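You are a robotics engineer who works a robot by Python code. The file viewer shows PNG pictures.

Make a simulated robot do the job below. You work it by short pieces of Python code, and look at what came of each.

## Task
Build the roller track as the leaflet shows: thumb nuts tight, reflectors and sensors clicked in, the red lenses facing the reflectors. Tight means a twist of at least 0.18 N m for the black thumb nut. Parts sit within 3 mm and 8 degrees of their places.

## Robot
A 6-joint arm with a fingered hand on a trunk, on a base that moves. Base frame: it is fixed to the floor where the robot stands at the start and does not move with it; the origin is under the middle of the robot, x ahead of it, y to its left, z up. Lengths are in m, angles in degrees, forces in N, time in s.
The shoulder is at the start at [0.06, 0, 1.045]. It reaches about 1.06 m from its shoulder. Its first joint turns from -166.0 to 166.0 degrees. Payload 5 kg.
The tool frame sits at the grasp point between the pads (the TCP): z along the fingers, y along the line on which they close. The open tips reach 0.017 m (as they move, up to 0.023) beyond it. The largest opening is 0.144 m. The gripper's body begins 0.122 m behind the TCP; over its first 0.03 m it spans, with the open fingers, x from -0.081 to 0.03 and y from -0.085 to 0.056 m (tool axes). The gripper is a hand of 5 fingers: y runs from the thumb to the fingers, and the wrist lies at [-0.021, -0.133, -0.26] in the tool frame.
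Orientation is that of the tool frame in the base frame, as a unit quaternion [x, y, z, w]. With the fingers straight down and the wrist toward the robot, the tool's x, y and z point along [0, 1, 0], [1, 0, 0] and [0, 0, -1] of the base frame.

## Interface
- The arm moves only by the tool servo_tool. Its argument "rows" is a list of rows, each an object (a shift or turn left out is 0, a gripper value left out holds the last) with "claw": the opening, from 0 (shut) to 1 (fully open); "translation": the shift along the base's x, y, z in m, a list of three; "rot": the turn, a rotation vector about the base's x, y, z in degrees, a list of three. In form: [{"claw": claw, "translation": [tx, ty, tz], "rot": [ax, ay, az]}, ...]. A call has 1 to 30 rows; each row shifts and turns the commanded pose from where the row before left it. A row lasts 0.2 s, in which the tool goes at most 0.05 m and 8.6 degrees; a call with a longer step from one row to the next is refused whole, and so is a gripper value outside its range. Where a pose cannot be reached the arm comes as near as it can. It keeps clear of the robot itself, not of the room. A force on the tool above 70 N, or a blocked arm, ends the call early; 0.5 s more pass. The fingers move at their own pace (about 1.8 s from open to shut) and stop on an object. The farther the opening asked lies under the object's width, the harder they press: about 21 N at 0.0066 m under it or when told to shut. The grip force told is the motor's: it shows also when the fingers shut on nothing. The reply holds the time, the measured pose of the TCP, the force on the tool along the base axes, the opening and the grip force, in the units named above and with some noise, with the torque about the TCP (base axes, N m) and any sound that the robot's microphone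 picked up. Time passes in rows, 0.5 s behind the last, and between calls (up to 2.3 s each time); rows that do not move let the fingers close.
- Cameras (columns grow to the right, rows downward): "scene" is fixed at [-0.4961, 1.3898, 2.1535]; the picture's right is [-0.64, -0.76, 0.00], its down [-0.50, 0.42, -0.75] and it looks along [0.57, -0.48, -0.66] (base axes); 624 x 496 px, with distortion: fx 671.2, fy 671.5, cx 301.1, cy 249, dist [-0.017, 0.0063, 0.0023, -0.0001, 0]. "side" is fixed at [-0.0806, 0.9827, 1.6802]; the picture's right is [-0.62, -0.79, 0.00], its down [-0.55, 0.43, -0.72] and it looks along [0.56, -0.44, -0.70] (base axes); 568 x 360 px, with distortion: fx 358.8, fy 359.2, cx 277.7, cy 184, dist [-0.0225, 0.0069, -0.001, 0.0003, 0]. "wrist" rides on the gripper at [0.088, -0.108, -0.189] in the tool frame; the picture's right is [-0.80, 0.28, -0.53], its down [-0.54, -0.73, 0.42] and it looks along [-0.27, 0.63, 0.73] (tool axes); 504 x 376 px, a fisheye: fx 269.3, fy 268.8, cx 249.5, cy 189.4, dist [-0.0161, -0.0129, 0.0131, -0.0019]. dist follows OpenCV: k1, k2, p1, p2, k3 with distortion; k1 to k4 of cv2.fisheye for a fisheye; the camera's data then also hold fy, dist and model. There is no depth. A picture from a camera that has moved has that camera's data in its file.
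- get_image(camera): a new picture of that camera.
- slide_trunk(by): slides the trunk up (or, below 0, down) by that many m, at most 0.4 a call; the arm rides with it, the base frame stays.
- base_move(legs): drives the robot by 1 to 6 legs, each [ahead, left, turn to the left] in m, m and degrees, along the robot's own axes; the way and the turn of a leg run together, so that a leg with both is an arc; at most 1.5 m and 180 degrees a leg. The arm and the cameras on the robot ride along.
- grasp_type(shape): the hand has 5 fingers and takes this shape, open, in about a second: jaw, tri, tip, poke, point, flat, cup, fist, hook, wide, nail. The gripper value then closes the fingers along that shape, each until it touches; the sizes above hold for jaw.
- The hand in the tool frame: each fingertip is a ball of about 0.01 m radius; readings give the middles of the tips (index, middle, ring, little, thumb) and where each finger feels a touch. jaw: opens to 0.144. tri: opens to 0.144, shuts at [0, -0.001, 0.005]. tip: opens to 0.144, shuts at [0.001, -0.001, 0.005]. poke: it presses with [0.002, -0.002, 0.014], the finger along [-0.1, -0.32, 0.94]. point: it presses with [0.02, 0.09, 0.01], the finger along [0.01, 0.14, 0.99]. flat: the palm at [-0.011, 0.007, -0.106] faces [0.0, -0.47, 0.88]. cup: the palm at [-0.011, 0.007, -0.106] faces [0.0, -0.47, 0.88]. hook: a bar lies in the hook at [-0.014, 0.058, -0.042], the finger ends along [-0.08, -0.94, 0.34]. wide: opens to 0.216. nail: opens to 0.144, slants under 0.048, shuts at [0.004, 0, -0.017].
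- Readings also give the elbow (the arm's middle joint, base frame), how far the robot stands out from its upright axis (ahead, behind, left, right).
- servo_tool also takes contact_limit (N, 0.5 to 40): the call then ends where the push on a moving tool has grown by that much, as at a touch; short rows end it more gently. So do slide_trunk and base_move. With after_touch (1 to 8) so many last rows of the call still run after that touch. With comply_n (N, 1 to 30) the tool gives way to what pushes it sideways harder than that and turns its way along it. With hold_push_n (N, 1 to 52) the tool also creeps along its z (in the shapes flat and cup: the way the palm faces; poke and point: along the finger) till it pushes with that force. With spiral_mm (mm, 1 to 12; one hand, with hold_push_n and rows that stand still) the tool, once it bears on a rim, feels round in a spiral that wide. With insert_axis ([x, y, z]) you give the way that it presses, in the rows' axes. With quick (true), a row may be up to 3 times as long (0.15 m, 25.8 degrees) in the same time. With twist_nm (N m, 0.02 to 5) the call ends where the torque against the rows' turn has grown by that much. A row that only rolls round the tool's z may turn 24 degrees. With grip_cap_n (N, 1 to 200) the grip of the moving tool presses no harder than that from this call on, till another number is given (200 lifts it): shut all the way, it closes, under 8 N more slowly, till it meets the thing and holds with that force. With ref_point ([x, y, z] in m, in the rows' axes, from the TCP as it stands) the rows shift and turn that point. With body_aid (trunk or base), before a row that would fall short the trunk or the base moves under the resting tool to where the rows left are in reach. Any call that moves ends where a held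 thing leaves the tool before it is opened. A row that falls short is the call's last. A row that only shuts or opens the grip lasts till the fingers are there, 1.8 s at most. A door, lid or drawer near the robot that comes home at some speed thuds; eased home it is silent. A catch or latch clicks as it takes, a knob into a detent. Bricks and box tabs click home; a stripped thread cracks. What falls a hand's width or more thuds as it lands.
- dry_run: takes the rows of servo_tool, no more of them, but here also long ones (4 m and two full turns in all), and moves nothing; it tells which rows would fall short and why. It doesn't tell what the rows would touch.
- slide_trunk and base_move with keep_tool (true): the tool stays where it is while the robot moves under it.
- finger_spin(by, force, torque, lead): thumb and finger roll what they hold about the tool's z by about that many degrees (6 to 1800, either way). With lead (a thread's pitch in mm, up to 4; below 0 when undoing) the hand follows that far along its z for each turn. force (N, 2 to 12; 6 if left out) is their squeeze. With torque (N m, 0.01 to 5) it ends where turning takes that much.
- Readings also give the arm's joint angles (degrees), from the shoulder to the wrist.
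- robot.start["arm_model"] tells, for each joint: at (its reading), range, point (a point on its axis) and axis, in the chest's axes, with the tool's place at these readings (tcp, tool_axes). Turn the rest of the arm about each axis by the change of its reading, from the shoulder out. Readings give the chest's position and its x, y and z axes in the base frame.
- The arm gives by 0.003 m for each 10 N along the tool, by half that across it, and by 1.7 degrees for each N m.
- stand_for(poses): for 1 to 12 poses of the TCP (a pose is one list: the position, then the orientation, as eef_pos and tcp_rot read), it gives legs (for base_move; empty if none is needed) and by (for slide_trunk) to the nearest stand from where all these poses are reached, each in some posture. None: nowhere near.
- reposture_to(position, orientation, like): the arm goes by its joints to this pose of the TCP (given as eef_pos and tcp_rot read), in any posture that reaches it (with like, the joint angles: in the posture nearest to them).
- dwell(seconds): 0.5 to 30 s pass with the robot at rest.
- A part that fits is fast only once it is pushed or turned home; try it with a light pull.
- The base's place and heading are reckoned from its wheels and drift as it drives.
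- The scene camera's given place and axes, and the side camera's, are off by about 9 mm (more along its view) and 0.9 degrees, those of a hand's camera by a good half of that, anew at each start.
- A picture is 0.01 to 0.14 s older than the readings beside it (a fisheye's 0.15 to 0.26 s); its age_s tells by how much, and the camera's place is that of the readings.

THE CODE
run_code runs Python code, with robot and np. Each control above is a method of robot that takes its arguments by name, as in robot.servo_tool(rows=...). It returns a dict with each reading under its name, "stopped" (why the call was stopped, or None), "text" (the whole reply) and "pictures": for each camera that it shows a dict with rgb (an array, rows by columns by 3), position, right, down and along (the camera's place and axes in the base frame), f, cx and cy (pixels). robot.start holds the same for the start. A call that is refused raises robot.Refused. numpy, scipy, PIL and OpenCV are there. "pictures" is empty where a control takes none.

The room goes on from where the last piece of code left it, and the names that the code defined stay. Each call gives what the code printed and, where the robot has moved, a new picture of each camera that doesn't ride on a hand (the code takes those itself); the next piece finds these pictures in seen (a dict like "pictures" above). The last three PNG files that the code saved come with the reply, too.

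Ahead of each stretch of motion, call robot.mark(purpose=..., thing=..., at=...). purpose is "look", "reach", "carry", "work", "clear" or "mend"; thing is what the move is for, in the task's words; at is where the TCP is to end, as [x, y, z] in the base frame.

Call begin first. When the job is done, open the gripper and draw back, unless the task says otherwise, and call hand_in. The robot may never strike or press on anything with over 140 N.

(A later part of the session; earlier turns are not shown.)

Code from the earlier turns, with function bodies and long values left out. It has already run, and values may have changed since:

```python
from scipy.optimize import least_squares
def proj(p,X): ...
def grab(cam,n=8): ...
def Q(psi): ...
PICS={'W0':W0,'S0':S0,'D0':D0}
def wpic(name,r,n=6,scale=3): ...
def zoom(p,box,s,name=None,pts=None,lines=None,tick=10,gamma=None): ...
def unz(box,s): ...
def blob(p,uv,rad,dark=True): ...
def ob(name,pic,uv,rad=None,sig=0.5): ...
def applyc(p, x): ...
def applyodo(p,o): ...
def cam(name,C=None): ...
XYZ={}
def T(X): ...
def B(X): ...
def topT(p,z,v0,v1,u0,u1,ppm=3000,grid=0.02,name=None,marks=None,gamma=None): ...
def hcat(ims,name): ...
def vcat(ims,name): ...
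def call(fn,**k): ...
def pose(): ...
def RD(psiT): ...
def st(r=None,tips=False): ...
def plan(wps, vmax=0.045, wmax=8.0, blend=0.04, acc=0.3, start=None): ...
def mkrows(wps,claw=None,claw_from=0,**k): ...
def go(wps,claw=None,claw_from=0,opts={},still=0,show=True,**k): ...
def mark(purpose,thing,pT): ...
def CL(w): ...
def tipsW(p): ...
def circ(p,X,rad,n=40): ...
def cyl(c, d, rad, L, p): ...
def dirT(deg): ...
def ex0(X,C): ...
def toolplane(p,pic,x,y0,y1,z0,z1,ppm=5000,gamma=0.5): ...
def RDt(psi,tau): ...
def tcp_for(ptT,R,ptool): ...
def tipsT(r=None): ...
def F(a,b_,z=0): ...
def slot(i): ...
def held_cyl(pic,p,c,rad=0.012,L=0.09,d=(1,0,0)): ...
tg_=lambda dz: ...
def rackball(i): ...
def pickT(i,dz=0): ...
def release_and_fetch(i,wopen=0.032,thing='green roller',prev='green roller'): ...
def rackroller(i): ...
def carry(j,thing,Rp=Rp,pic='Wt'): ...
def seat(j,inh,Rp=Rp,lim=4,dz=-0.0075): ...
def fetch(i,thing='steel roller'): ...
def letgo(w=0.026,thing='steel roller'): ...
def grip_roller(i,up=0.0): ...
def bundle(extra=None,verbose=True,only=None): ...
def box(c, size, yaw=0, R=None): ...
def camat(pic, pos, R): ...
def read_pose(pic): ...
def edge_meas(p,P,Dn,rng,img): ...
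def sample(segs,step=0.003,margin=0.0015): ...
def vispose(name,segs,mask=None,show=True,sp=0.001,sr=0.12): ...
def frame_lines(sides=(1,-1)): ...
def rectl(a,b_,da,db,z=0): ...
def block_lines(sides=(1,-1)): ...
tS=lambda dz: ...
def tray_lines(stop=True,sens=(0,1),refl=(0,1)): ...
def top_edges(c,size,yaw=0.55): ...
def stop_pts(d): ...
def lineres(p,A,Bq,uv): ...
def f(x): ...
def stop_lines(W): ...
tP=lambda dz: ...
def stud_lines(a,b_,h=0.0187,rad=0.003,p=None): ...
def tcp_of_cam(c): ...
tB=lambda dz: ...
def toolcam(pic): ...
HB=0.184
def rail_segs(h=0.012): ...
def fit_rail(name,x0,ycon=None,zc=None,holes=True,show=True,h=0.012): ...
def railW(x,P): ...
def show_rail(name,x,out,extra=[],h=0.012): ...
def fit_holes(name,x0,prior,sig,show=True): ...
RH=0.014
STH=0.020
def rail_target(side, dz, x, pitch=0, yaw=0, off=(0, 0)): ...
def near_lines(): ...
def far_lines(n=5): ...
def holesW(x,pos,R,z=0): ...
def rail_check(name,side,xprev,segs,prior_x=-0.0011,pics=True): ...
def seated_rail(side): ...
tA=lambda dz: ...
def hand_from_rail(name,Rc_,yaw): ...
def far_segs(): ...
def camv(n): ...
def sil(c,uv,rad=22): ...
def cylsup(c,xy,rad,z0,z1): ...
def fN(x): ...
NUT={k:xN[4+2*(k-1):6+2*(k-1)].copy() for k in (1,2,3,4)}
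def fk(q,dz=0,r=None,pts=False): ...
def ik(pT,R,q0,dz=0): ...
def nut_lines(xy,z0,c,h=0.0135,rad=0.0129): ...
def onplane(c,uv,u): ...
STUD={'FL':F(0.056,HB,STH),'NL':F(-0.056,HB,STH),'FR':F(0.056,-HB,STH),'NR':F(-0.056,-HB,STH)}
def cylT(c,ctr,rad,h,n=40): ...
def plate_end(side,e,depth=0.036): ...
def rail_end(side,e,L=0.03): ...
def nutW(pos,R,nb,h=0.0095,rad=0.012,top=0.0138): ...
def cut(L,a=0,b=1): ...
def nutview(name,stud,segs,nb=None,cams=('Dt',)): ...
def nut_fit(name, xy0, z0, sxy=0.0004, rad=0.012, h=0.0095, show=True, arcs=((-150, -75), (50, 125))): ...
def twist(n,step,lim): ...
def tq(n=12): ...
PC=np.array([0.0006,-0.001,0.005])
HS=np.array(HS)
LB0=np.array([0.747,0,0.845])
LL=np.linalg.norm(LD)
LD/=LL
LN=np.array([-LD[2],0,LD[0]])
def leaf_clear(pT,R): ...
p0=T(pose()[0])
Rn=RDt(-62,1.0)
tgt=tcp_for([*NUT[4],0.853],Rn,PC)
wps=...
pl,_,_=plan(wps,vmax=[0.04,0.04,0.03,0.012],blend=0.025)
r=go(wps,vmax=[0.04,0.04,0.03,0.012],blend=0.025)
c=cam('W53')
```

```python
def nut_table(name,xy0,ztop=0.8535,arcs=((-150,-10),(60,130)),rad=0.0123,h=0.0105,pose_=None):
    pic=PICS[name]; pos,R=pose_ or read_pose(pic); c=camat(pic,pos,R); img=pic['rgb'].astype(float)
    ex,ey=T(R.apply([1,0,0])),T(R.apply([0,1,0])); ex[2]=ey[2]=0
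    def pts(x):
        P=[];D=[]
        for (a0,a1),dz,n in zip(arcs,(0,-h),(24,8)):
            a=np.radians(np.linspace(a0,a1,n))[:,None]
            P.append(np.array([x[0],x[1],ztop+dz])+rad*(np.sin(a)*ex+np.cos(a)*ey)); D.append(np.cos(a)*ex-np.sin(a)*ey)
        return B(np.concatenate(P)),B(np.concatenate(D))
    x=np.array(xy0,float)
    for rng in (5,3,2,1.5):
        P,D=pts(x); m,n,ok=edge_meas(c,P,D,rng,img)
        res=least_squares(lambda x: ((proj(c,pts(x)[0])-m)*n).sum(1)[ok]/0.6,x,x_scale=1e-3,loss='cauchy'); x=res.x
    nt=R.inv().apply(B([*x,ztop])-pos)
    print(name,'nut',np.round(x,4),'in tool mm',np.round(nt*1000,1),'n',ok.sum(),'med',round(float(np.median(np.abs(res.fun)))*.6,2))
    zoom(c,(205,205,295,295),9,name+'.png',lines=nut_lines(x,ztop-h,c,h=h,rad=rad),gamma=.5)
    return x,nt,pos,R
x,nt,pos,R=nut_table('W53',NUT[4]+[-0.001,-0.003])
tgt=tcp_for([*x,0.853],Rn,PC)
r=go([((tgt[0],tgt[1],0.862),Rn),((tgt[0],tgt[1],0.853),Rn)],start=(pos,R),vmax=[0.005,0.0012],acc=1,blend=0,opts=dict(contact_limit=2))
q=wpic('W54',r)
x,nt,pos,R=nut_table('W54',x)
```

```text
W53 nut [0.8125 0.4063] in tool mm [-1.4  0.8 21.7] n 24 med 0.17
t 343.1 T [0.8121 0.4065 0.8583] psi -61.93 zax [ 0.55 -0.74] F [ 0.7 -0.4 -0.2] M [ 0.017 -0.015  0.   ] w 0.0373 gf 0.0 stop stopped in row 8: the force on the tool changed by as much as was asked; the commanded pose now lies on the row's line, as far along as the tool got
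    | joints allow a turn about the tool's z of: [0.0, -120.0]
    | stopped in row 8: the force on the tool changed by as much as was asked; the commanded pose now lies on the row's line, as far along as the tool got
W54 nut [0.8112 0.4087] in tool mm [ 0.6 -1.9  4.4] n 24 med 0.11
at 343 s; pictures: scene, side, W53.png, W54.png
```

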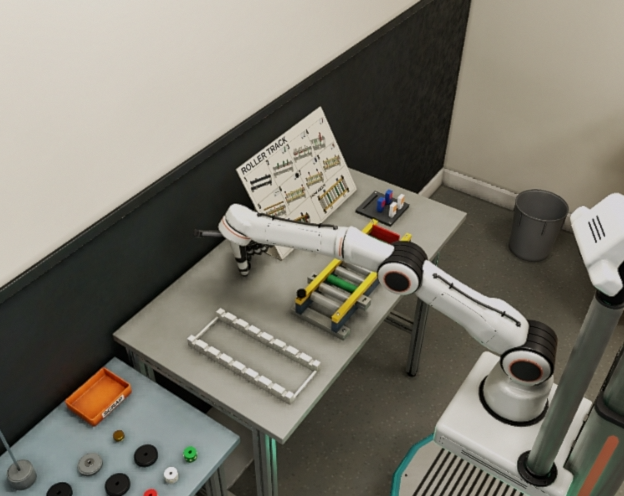

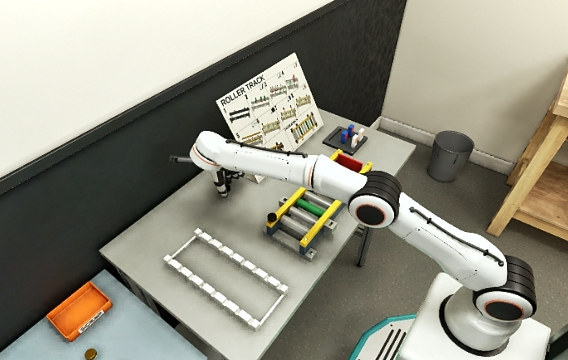

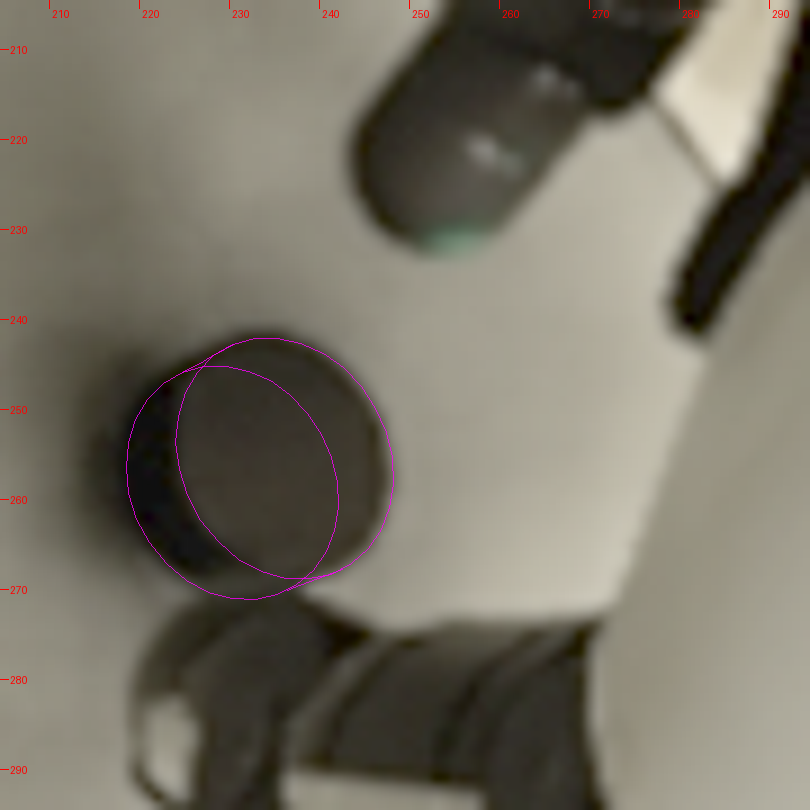

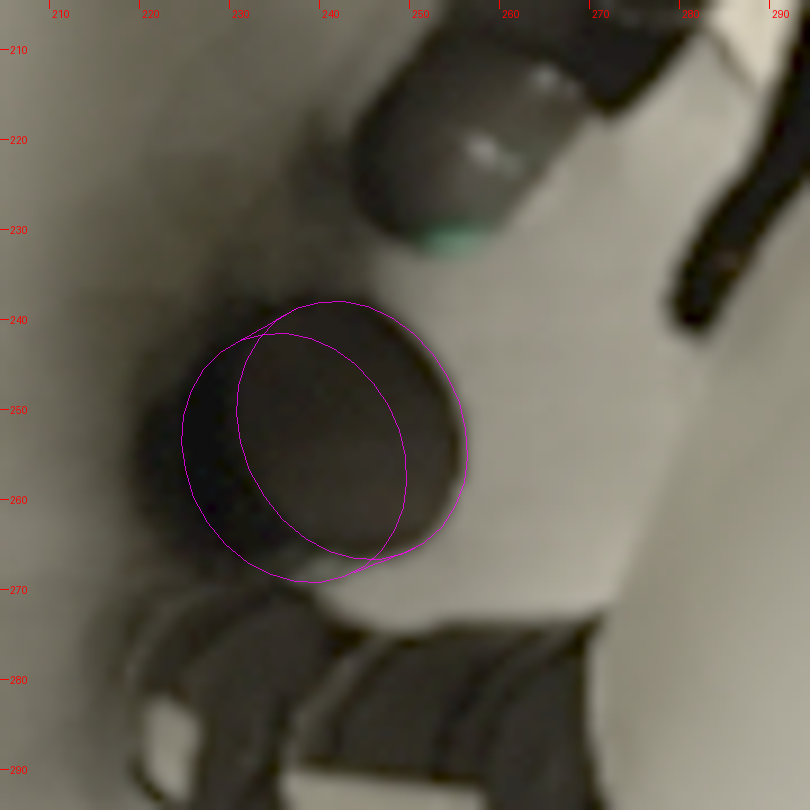

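```python
Z0={'translation':[0,0,0]}
r=call('servo_tool',rows=[Z0,Z0,{'claw':0.0},Z0,Z0],grip_cap_n=7,hold_push_n=2); st(r,tips=True)
ok=r['grasp_force']>5 and r['grip_width']>0.016
if ok:
    p0=T(pose()[0]); s=STUD['NL']; Rp=RDt(20,0.8); NB=np.array([0.0006,-0.0008,0.0192])
    tp=tcp_for(s+[0,0,0.006],Rp,NB)
    mark('carry','thumb nut 2',tp-[0,0,0.006])
    wps=[(p0+[0,0.001,0.02],None),((0.76,0.45,0.945),RDt(-55,1)),((0.60,0.475,0.975),RDt(-12,1)),((tp[0]+0.012,tp[1],0.965),Rp),(tp,Rp)]
    vm=[0.01,0.03,0.04,0.04,0.012]
    pl,_,_=plan(wps,vmax=vm,blend=0.03); print([leaf_clear(T(pp),RR)[0] for pp,RR,s_ in pl][:8],len(pl))
    r=go(wps,vmax=vm,blend=0.03,acc=0.35); st(r,tips=True)
    q=wpic('W55',r)
```

```text
t 345.4 T [0.8125 0.4062 0.8586] psi -61.67 zax [ 0.55 -0.74] F [-0.6  0.6  1. ] M [0.064 0.045 0.01 ] w 0.0202 gf 7.1 stop None
    | mean force: [-0.55, 0.71, 2.15]
    | touch: [[-0.0001, 0.0118, 0.0063], -, -, -, [0.0025, -0.0176, 0.0068]]
    | joints allow a turn about the tool's z of: [0.0, -120.0]
    tips [[0.0003, 0.019, 0.0063], [-0.0114, -0.0058, -0.08], [-0.035, -0.0084, -0.09], [-0.0519, -0.0086, -0.0979], [-0.0001, -0.0231, 0.0045]] q [-14.0, 57.3, 0.0, 37.5, -65.0, 92.1, 54.3]
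[0.0088, 0.0092, 0.0113, 0.0296, 0.0499, 0.0685, 0.0898, 0.1109] 19
t 350.3 T [0.4639 0.4667 0.9449] psi 19.82 zax [0.39 0.42] F [-0.3 -1.1 -0.4] M [-0.014  0.024 -0.01 ] w 0.0202 gf 6.6 stop None
    | touch: [[-0.0004, 0.0108, 0.0055], -, -, -, [0.0013, -0.0141, 0.004]]
    | joints allow a turn about the tool's z of: [0.0, -110.0]
t 350.3 T [0.4639 0.4667 0.9449] psi 19.82 zax [0.39 0.42] F [-0.3 -1.1 -0.4] M [-0.014  0.024 -0.01 ] w 0.0202 gf 6.6 stop None
    | touch: [[-0.0004, 0.0108, 0.0055], -, -, -, [0.0013, -0.0141, 0.004]]
    | joints allow a turn about the tool's z of: [0.0, -110.0]
    tips [[0.0003, 0.019, 0.0063], [-0.0117, -0.003, -0.0832], [-0.035, -0.0059, -0.093], [-0.0525, -0.0076, -0.0999], [-0.0001, -0.0231, 0.0045]] q [-10.1, -17.3, 0.0, 126.8, 1.1, 39.2, -27.2]
at 350 s; pictures: scene, side, W55.png
```

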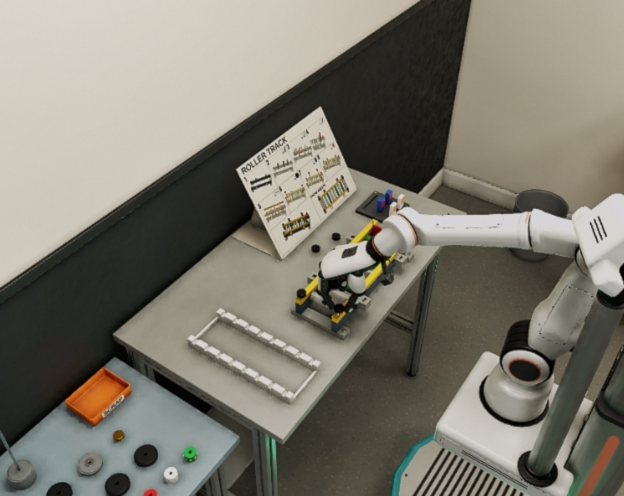

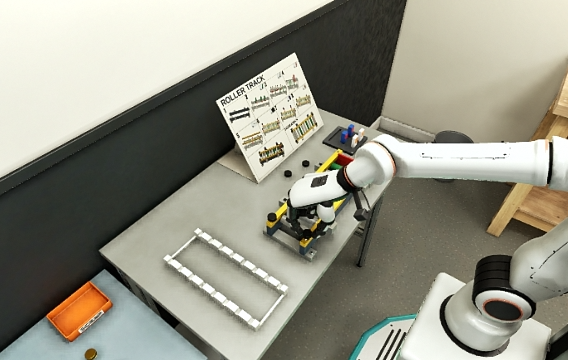

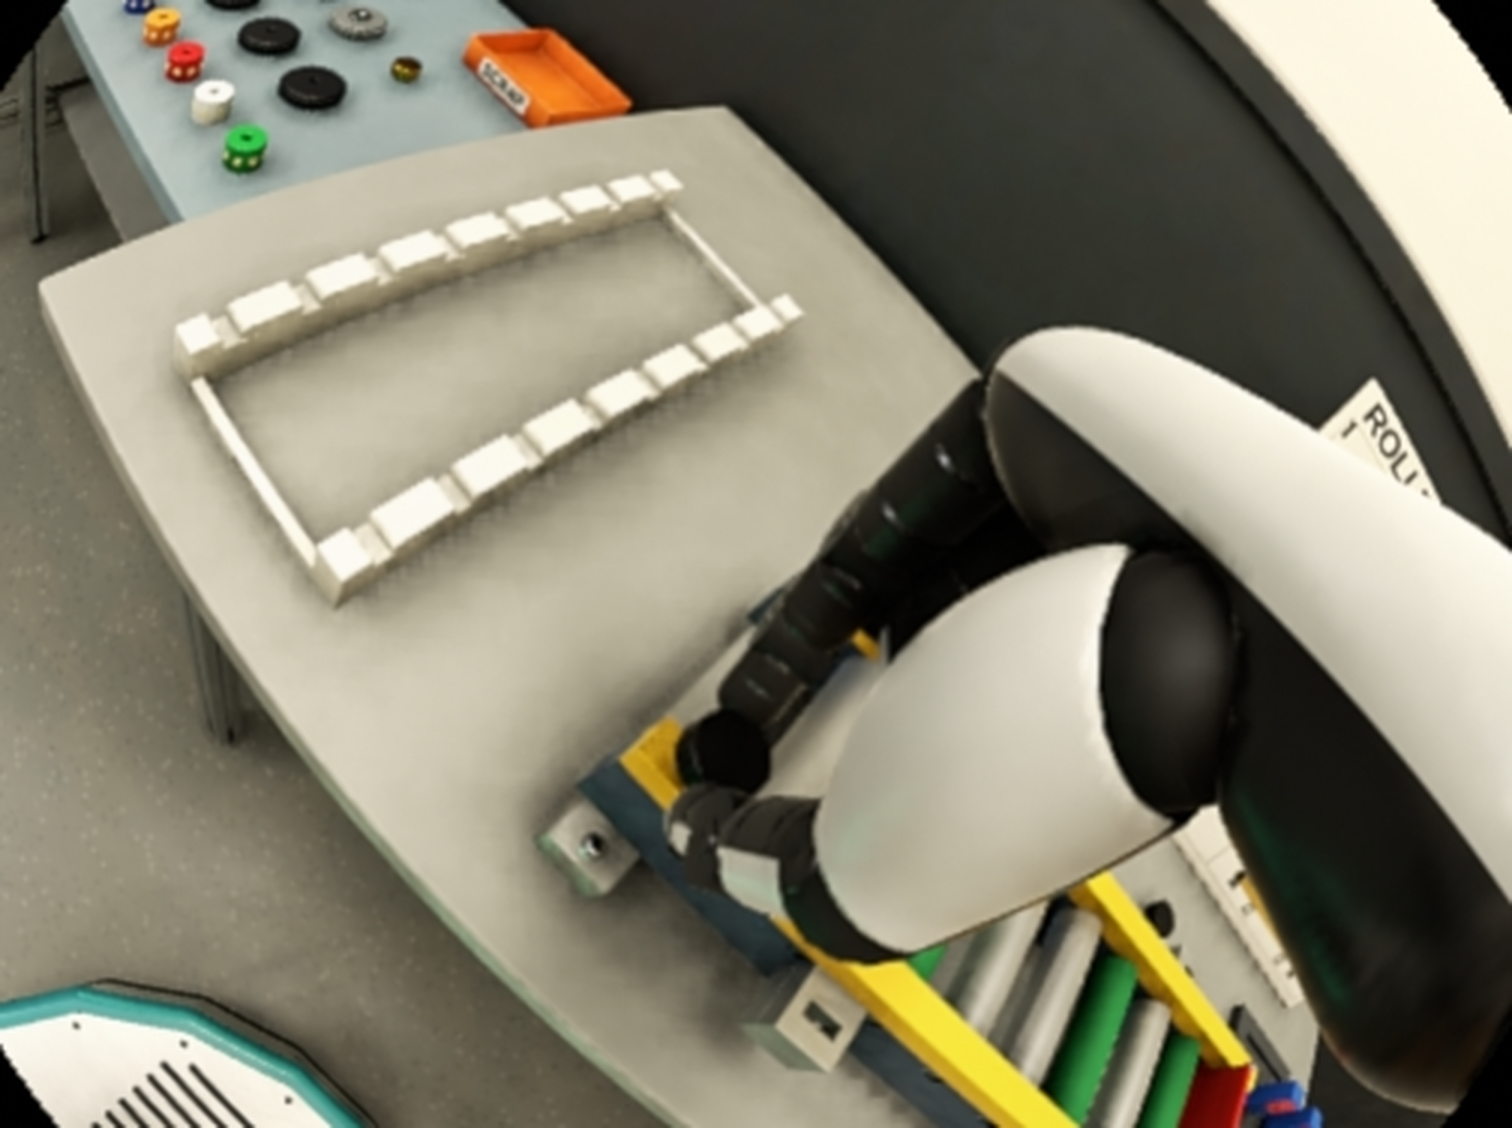

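```python
def nut_tool(name,x0=(0.0006,-0.001),z=0.0048,rad=0.0123,h=0.0105):
    # nut's axis in the tool frame from its outline, top height assumed
    pic=PICS[name]; c=toolcam(pic); img=pic['rgb'].astype(float)
    def pts(x):
        P=[];D=[]
        for (a0,a1),dz in zip(((-115,-50),(55,130)),(0,h)):
            a=np.radians(np.linspace(a0,a1,14))
            P.append(np.c_[x[0]+rad*np.sin(a),x[1]+rad*np.cos(a),np.full(14,z+dz)]); D.append(np.c_[np.cos(a),-np.sin(a),0*a])
        return np.concatenate(P),np.concatenate(D)
    x=np.array(x0,float)
    for rng in (3,2,1.5):
        P,D=pts(x); m,n,ok=edge_meas(c,P,D,rng,img)
        res=least_squares(lambda x: ((proj(c,pts(x)[0])-m)*n).sum(1)[ok]/0.6,x,x_scale=1e-3,loss='cauchy'); x=res.x
    print(name,'nut axis in tool mm',np.round(x*1000,2),'n',ok.sum(),'med',round(float(np.median(np.abs(res.fun)))*.6,2)); return x
for n in ('W47','W48','W49','W50','W55'): nut_tool(n)
segsNL=[plate_end(-1,1)[1],B([F(-0.064,0.2,0),F(-0.064,0.18,0)]),B([F(-0.064,0.2,-0.038),F(-0.048,0.2,-0.038)]),B([F(-0.048,0.2,0),F(-0.048,0.2,RH),F(-0.048,0.194,RH)]),B([F(-0.064,0.2,0),F(-0.064,0.2,RH)]),
        B([F(-0.066,0.076),F(-0.092,0.076),F(-0.092,0.104),F(-0.066,0.104)]),B([F(-0.048,0.05,RH),F(-0.048,-0.04,RH)]),B([F(-0.064,0.06,0),F(-0.064,-0.03,0)]),B([F(0.064,0.03,RH),F(0.064,-0.15,RH)])]
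p,pos,R=vispose('W55',segsNL,sr=0.05)
print('nut bottom - stud top',np.round((T(pos+R.apply(NB))-STUD['NL'])*1000,1))
zoom(p,(170,225,420,376),6,'a.png',lines=segsNL+nutW(pos,R,NB,h=0.0105,rad=0.0123,top=0.0144),gamma=.6)
PICS['St']=grab('scene',16);PICS['Dt']=grab('side',16)
ims=[]
for n in ('St','Dt'):
    c=cam(n); uv=proj(c,[B(STUD['NL'])])[0].astype(int); w=16
    ims.append(zoom(c,(uv[0]-w,uv[1]-w-4,uv[0]+w,uv[1]+w-4),24,lines=nutW(pos,R,NB)+rail_end(-1,1)+stud_lines(-0.056,HB,STH,p=c)[:3],gamma=.6))
hcat(ims,'b.png')
```

```text
W47 nut axis in tool mm [ 0.04 -0.87] n 28 med 0.28
W48 nut axis in tool mm [ 0.45 -0.37] n 28 med 0.25
W49 nut axis in tool mm [0.03 0.11] n 28 med 0.27
W50 nut axis in tool mm [-0.43  0.88] n 28 med 0.3
W55 nut axis in tool mm [ 0.95 -0.24] n 28 med 0.31
W55 n 144 med 0.23 shift mm [ 0.15 -0.58 -0.1 ] deg [-0.01 -0.01  0.02] TCP [0.4642 0.4655 0.9441]
nut bottom - stud top [-1.3 -0.9  5.6]
at 350 s; pictures: a.png, b.png
```

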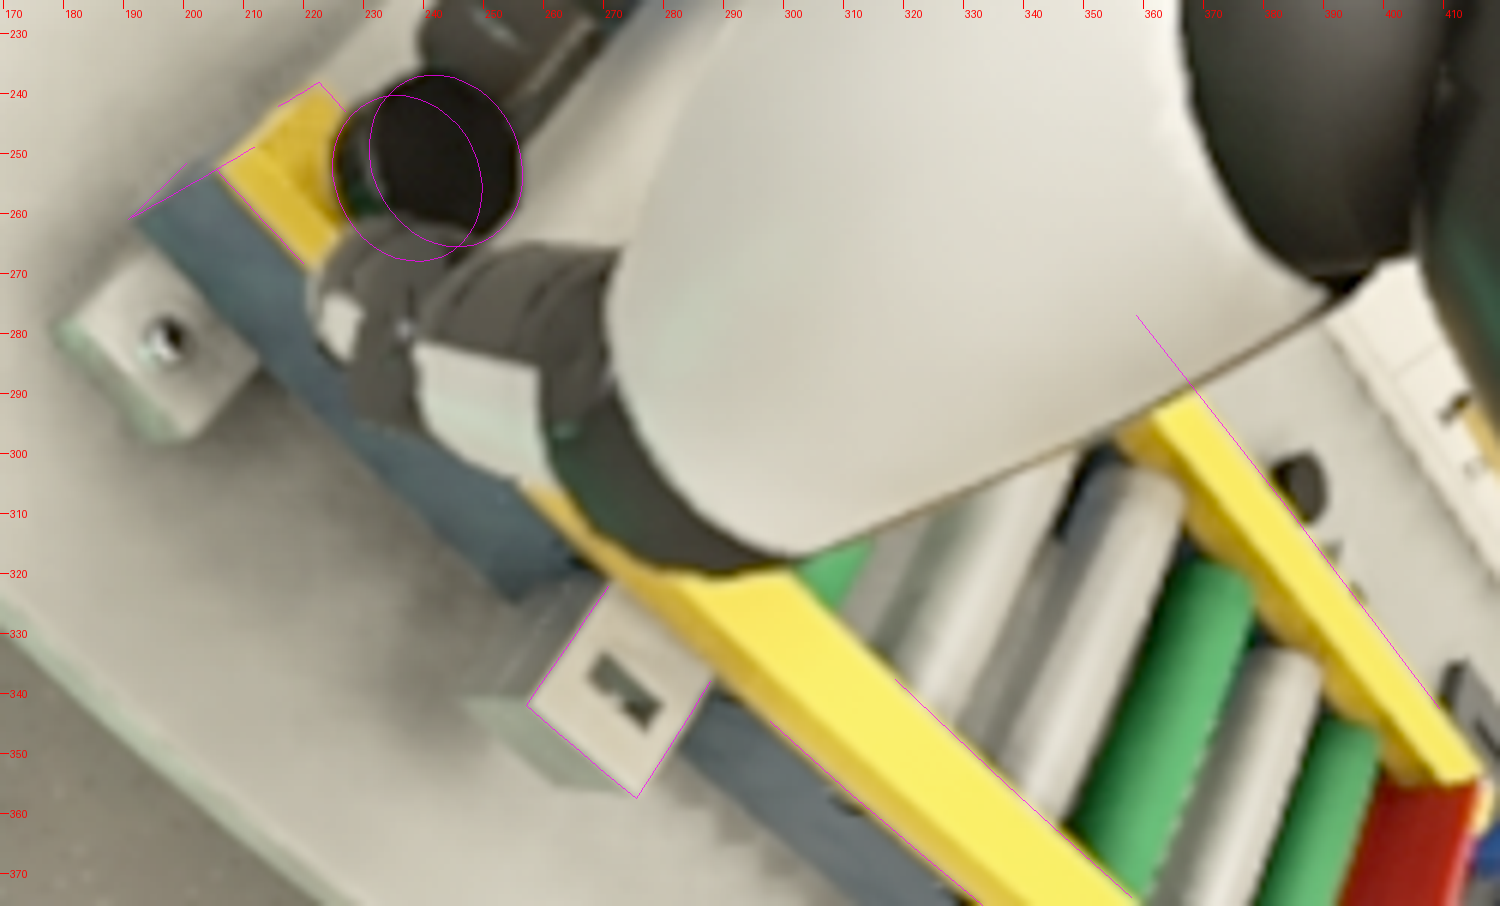

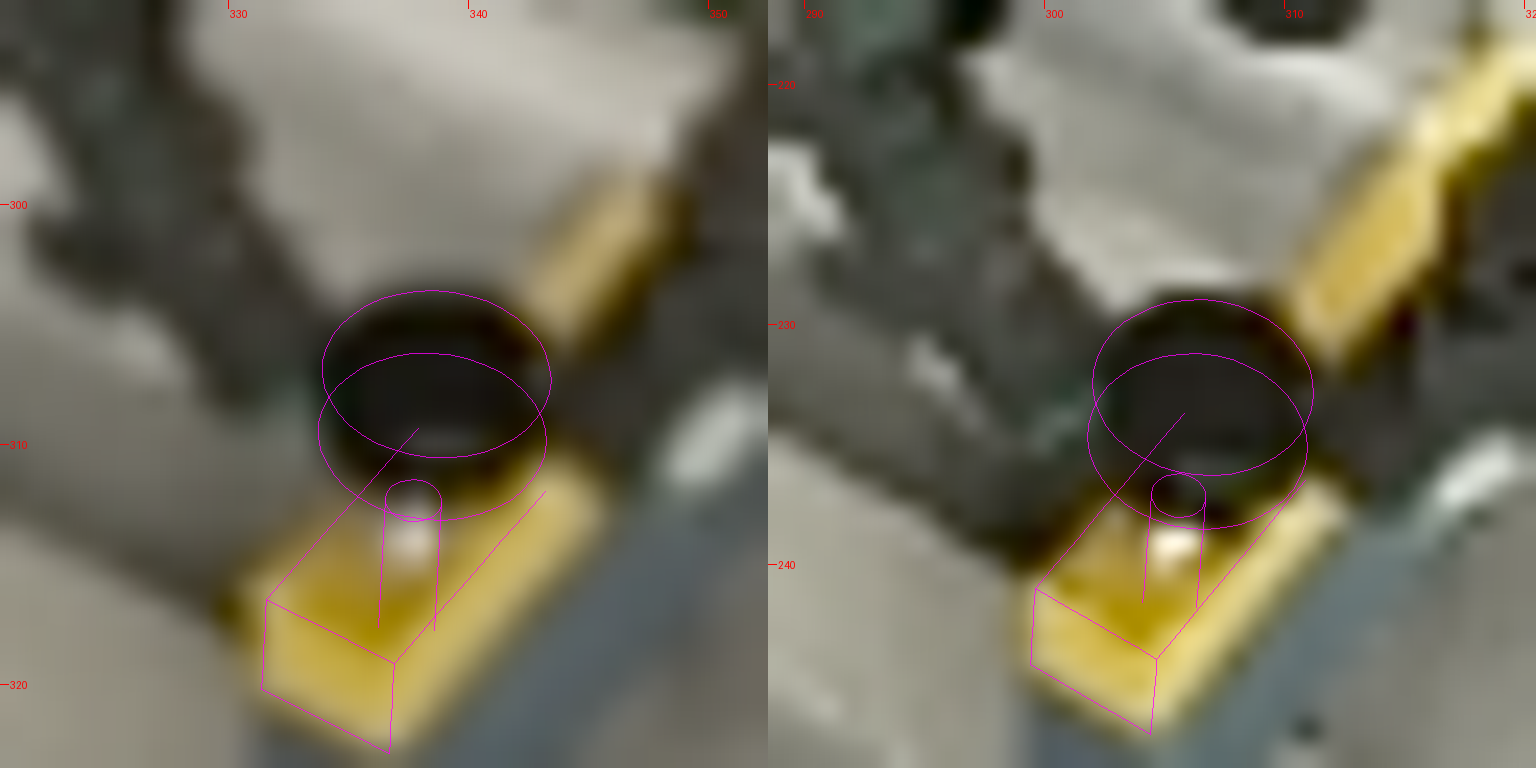

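```python
for k in STUD: print(k,np.round((T(XYZ['st'+k])-STUD[k])*1000,1))
d=B([0.0012,0.0008,-0.002])
rows=[{'translation':d.tolist()}]+[{'translation':[0,0,-0.0015]}]+[{'translation':[0,0,-0.001]}]*6
r=call('servo_tool',rows=rows,contact_limit=2); st(r)
mark('work','thumb nut 2',T(pose()[0])-[0,0,0.009])
r=call('servo_tool',rows=[Z0]*4,hold_push_n=3); st(r,tips=True)
pos,R=nutview('W56','NL',segsNL); nut_tool('W56')
```

```text
FL [ 0.3 -0.5 -1.3]
NL [-0.6  1.2 -1.4]
FR [ 0.2 -1.2 -1.2]
NR [-1.1  0.6 -1.4]
t 352.3 T [0.4672 0.4669 0.9369] psi 19.82 zax [0.39 0.42] F [ 1.  -0.7 -0.1] M [-0.003 -0.01   0.03 ] w 0.0208 gf 6.8 stop stopped in row 7: the force on the tool changed by as much as was asked; the commanded pose now lies on the row's line, as far along as the tool got
    | touch: [[-0.0006, 0.0112, 0.0045], -, -, -, [0.0007, -0.0139, 0.0034]]
    | joints allow a turn about the tool's z of: [0.0, -110.0]
    | stopped in row 7: the force on the tool changed by as much as was asked; the commanded pose now lies on the row's line, as far along as the tool got
t 353.2 T [0.4668 0.4663 0.9355] psi 19.82 zax [0.47 0.34] F [-0.5 -1.9  2.9] M [-0.033  0.03   0.04 ] w 0.0211 gf 6.8 stop None
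    | mean force: [0.16, -0.84, 1.8]
    | touch: [[-0.0002, 0.0103, 0.0048], -, -, -, [-0.0003, -0.0136, 0.0044]]
    | joints allow a turn about the tool's z of: [0.0, 0.0]
    tips [[0.0007, 0.0184, 0.005], [-0.0117, -0.003, -0.0832], [-0.0359, -0.0063, -0.0927], [-0.0532, -0.0076, -0.0999], [-0.0012, -0.0238, 0.0039]] q [-10.2, -16.4, 0.0, 127.4, 1.9, 37.5, -27.2]
W56 n 138 med 0.21 shift mm [ 0.51 -0.72 -0.7 ] deg [-0.01 -0.01  0.02] TCP [0.4672 0.466  0.9348]
nut bottom - stud top [ 1.8 -0.5 -3.8]
W56 nut axis in tool mm [-0.06  0.04] n 27 med 0.37
at 353 s; pictures: scene, side, W56.png
```

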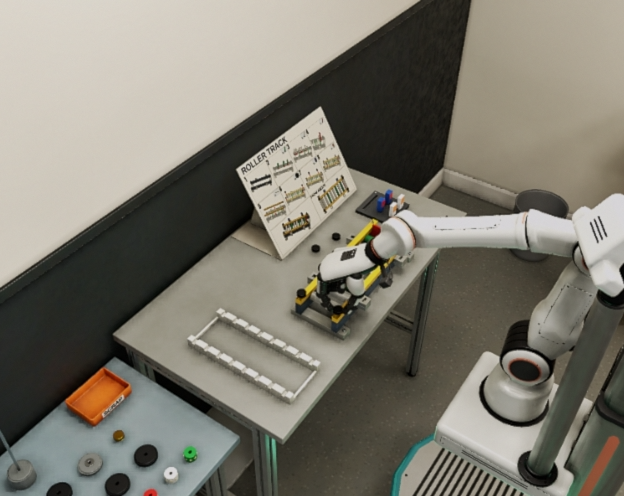

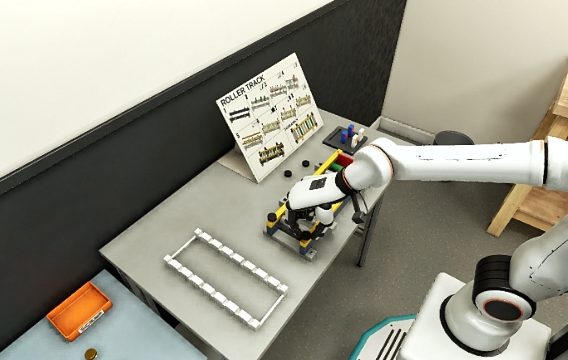

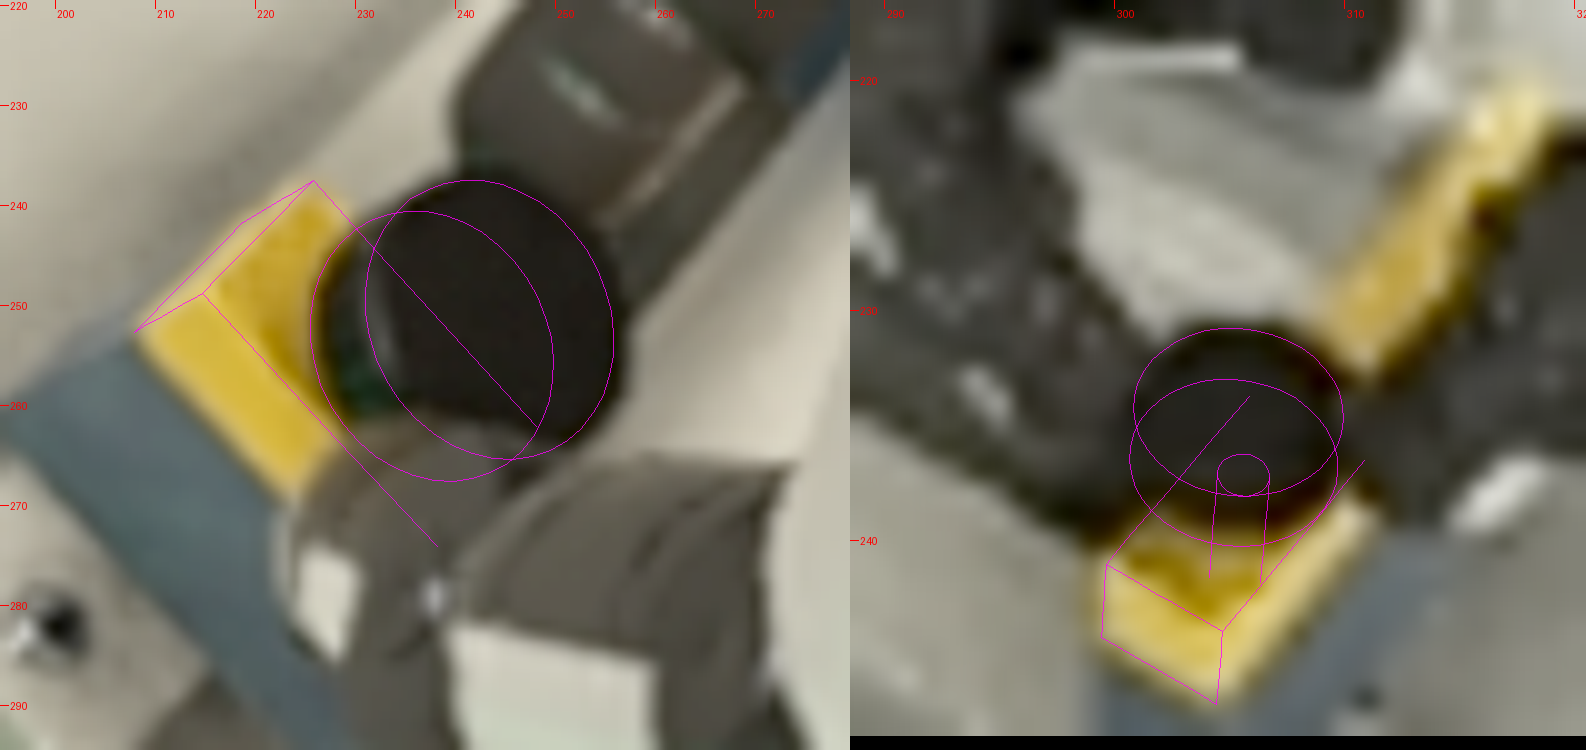

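```python
r=call('servo_tool',rows=[{'translation':B([-0.0006,-0.0002,0]).tolist()}])
r=call('finger_spin',by=1200,force=9,torque=0.12,lead=1.6); st(r,tips=True)
pos,R=nutview('W57','NL',segsNL)
x,c,P=nut_fit('W57',STUD['NL'][:2]+[0.0004,0],0.930,sxy=0.00005,arcs=((-115,-50),(55,130)))
```

```text
t 408.9 T [0.4665 0.4672 0.9287] psi 19.82 zax [0.39 0.42] F [ 0.1 -0.7  0.7] M [-0.012 -0.007 -0.01 ] w 0.026 gf 0.1 stop None
    | fingers rolled: 1200.0
    | strokes: 28
    tips [[0.0085, 0.0225, 0.0063], [-0.0127, -0.0052, -0.0733], [-0.0354, -0.0088, -0.0836], [-0.0518, -0.009, -0.0922], [-0.0088, -0.0246, 0.0049]] q [-10.1, -16.2, 0.0, 128.1, 2.5, 36.6, -27.3]
W57 n 130 med 0.19 shift mm [ 0.35 -0.73 -0.56] deg [-0.01 -0.01  0.04] TCP [0.4666 0.4658 0.9292]
nut bottom - stud top [ 1.2 -0.6 -9.3]
W57 nut top [0.4651 0.4668 0.929 ] n 24 med 0.73
at 409 s; pictures: scene, side, W57.png
```

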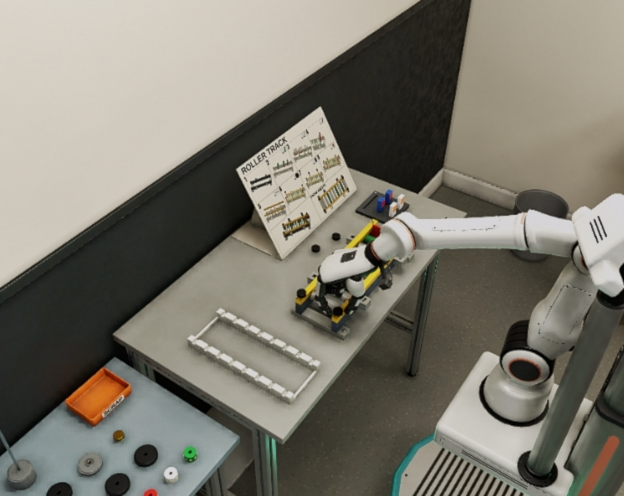

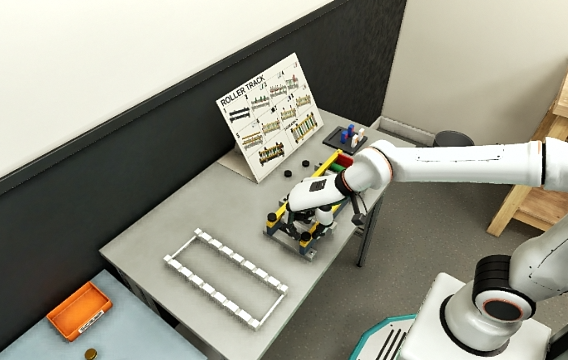

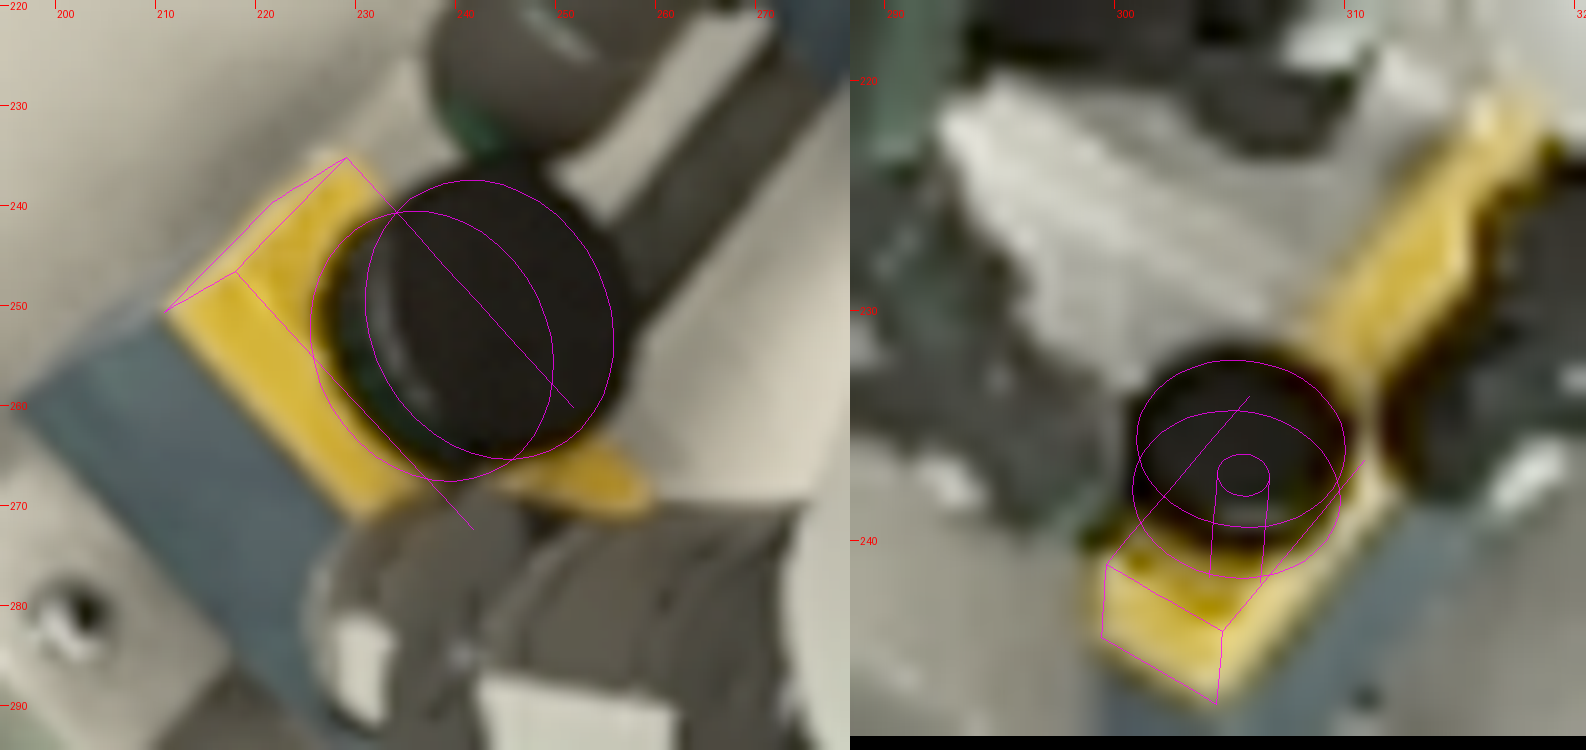

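```python
r=call('finger_spin',by=450,force=12,torque=0.12,lead=1.0); st(r,tips=True)
pos,R=nutview('W58','NL',segsNL)
x,c,P=nut_fit('W58',STUD['NL'][:2]+[0.0004,0],0.929,sxy=0.00005,arcs=((-115,-50),(55,130)))
```

```text
t 423.8 T [0.4664 0.4679 0.9282] psi 19.72 zax [0.56 0.27] F [-1.6 -0.4  0.1] M [-0.017  0.015  0.   ] w 0.0225 gf 8.8 stop the wrist has no room to roll
    | mean force: [-0.43, -0.2, 0.06]
    | touch: [[0.0001, 0.0119, 0.0048], -, -, -, [0.0007, -0.0145, 0.0048]]
    | fingers rolled: 102.0
    | strokes: 3
    | stopped: the wrist has no room to roll
    tips [[0.0004, 0.0186, 0.0046], [-0.0123, -0.0039, -0.0832], [-0.0363, -0.0072, -0.0925], [-0.0517, -0.0075, -0.0996], [-0.0003, -0.0229, 0.0044]] q [-10.3, -16.2, 0.0, 128.3, 2.1, 36.2, -26.6]
W58 n 128 med 0.21 shift mm [ 0.34 -0.83 -0.47] deg [-0.   -0.    0.01] TCP [0.4666 0.4661 0.9276]
nut bottom - stud top [  1.1  -0.4 -10.9]
W58 nut top [0.4651 0.4668 0.927 ] n 24 med 0.48
at 424 s; pictures: scene, side, W58.png
```

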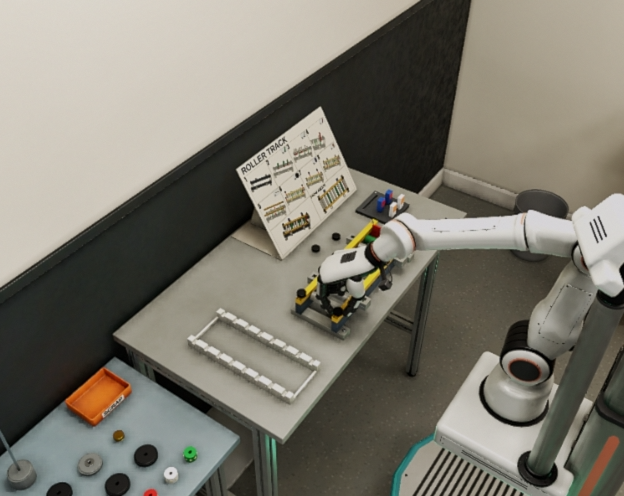

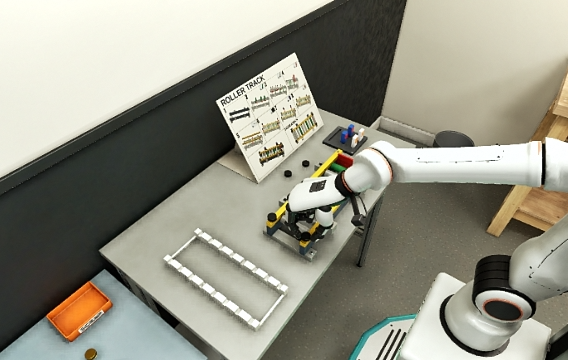

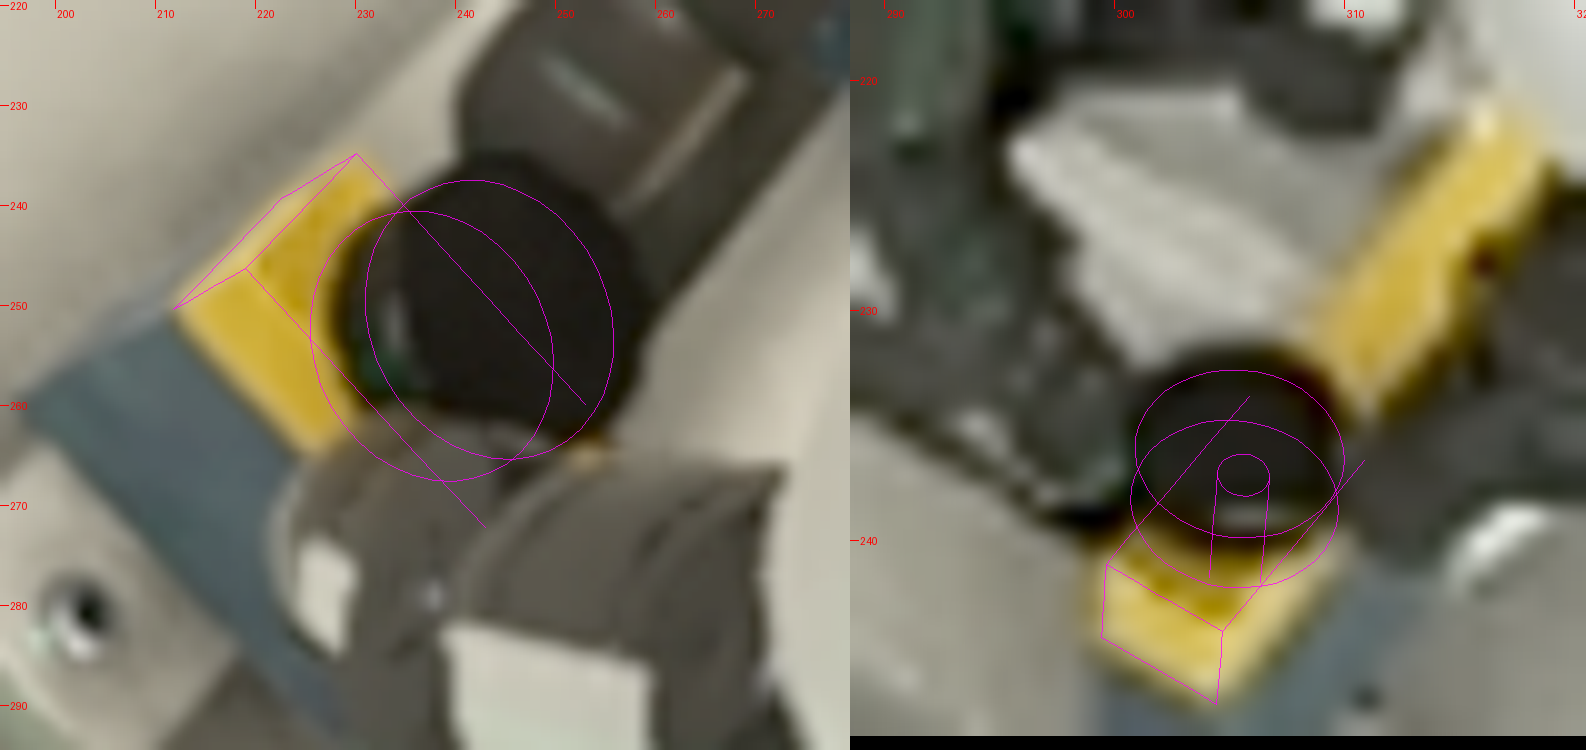

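```python
print(robot.dry_run(rows=[{'rot':[0,0,-2]}]*25)['text'][:200])
r=call('servo_tool',rows=[{'claw':0.0},Z0],grip_cap_n=21); st(r,tips=True)
r=twist(25,2.0,0.26)
```

```text
every row is in reach
fingertips at the last pose, as now bent (base frame): [[0.348, 0.568, 0.924], [0.321, 0.561, 1.012], [0.312, 0.539, 1.021], [0.307, 0.524, 1.029], [0.307, 0.578, 0.925]]
t 424.5 T [0.4664 0.4679 0.9282] psi 19.72 zax [0.56 0.27] F [-1.2 -0.6  0.8] M [-0.01   0.003  0.02 ] w 0.0206 gf 20.6 stop None
    | mean force: [-0.65, -0.7, 0.32]
    | touch: [[0.0004, 0.0122, 0.0049], -, -, -, [0.001, -0.0144, 0.0042]]
    | joints allow a turn about the tool's z of: [0.0, 0.0]
    tips [[0.0005, 0.0176, 0.0055], [-0.0123, -0.0039, -0.0832], [-0.0362, -0.0061, -0.092], [-0.0517, -0.0075, -0.0996], [0.0005, -0.0221, 0.004]] q [-10.3, -16.3, 0.0, 128.3, 2.1, 36.2, -26.6]
t 431.8 T [0.4653 0.4673 0.9282] psi -29.79 zax [ 0.9  -0.37] F [ 0.1 -1.7  0.1] M [-0.005 -0.019  0.3  ] w 0.0205 gf 21.1 stop None
    | touch: [[0.0004, 0.0119, 0.0046], -, -, -, [0.0017, -0.0139, 0.0038]]
    | joints allow a turn about the tool's z of: [180.0, -30.0]
    tips [[0.0005, 0.0176, 0.0055], [-0.0123, -0.0039, -0.0832], [-0.0361, -0.0061, -0.0926], [-0.0531, -0.0083, -0.1012], [0.0005, -0.0221, 0.004]] q [-28.7, -11.3, 0.0, 124.1, -57.6, 61.7, 62.9]
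at 432 s; pictures: scene, side
```

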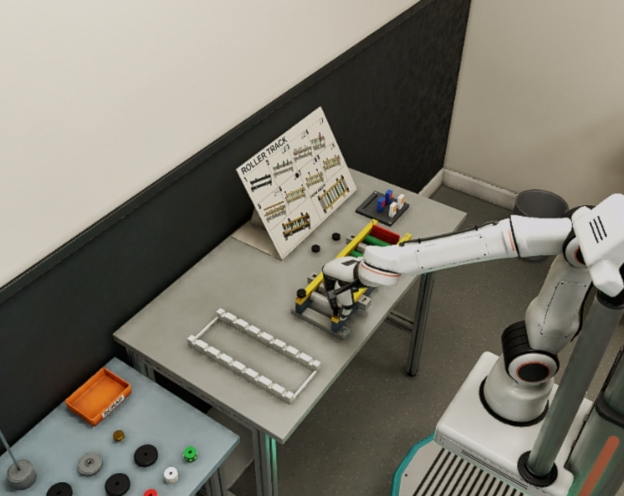

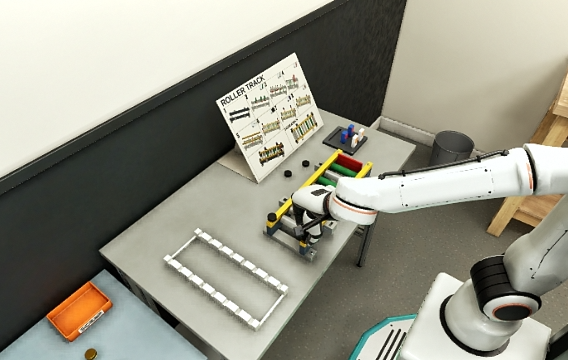

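```python
for i in range(2):
    r=call('servo_tool',rows=[Z0]); st(r,tips=True)
q=wpic('W59',r)
zoom(q,(180,190,320,320),8,'W59.png',gamma=.6)
```

```text
t 432.0 T [0.4653 0.4672 0.9282] psi -29.79 zax [ 0.79 -0.41] F [ 1.2 -1.   0. ] M [0.027 0.024 0.33 ] w 0.0205 gf 21.5 stop None
    | mean force: [1.41, -0.61, 0.7]
    | touch: [[-0.0001, 0.0126, 0.0056], -, -, -, [0.0007, -0.0134, 0.0033]]
    | joints allow a turn about the tool's z of: [180.0, -30.0]
    tips [[0.0005, 0.0176, 0.0055], [-0.0123, -0.0039, -0.0832], [-0.0361, -0.0061, -0.0926], [-0.0531, -0.0083, -0.1012], [0.0005, -0.0221, 0.004]] q [-28.7, -11.3, 0.0, 124.0, -57.6, 61.8, 62.8]
t 432.3 T [0.4653 0.4672 0.9281] psi -29.70 zax [ 0.79 -0.41] F [ 1.  -1.2  0.7] M [-0.008 -0.029  0.3  ] w 0.0205 gf 21.7 stop None
    | mean force: [1.36, -1.21, 0.63]
    | touch: [[-0.0003, 0.0115, 0.0051], -, -, -, [0.0006, -0.0141, 0.0039]]
    | joints allow a turn about the tool's z of: [180.0, -30.0]
    tips [[0.0005, 0.0176, 0.0055], [-0.0123, -0.0039, -0.0832], [-0.0361, -0.0061, -0.0926], [-0.0531, -0.0083, -0.1012], [0.0005, -0.0221, 0.004]] q [-28.7, -11.3, 0.0, 124.0, -57.5, 61.8, 62.7]
at 432 s; pictures: scene, side, W59.png
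```

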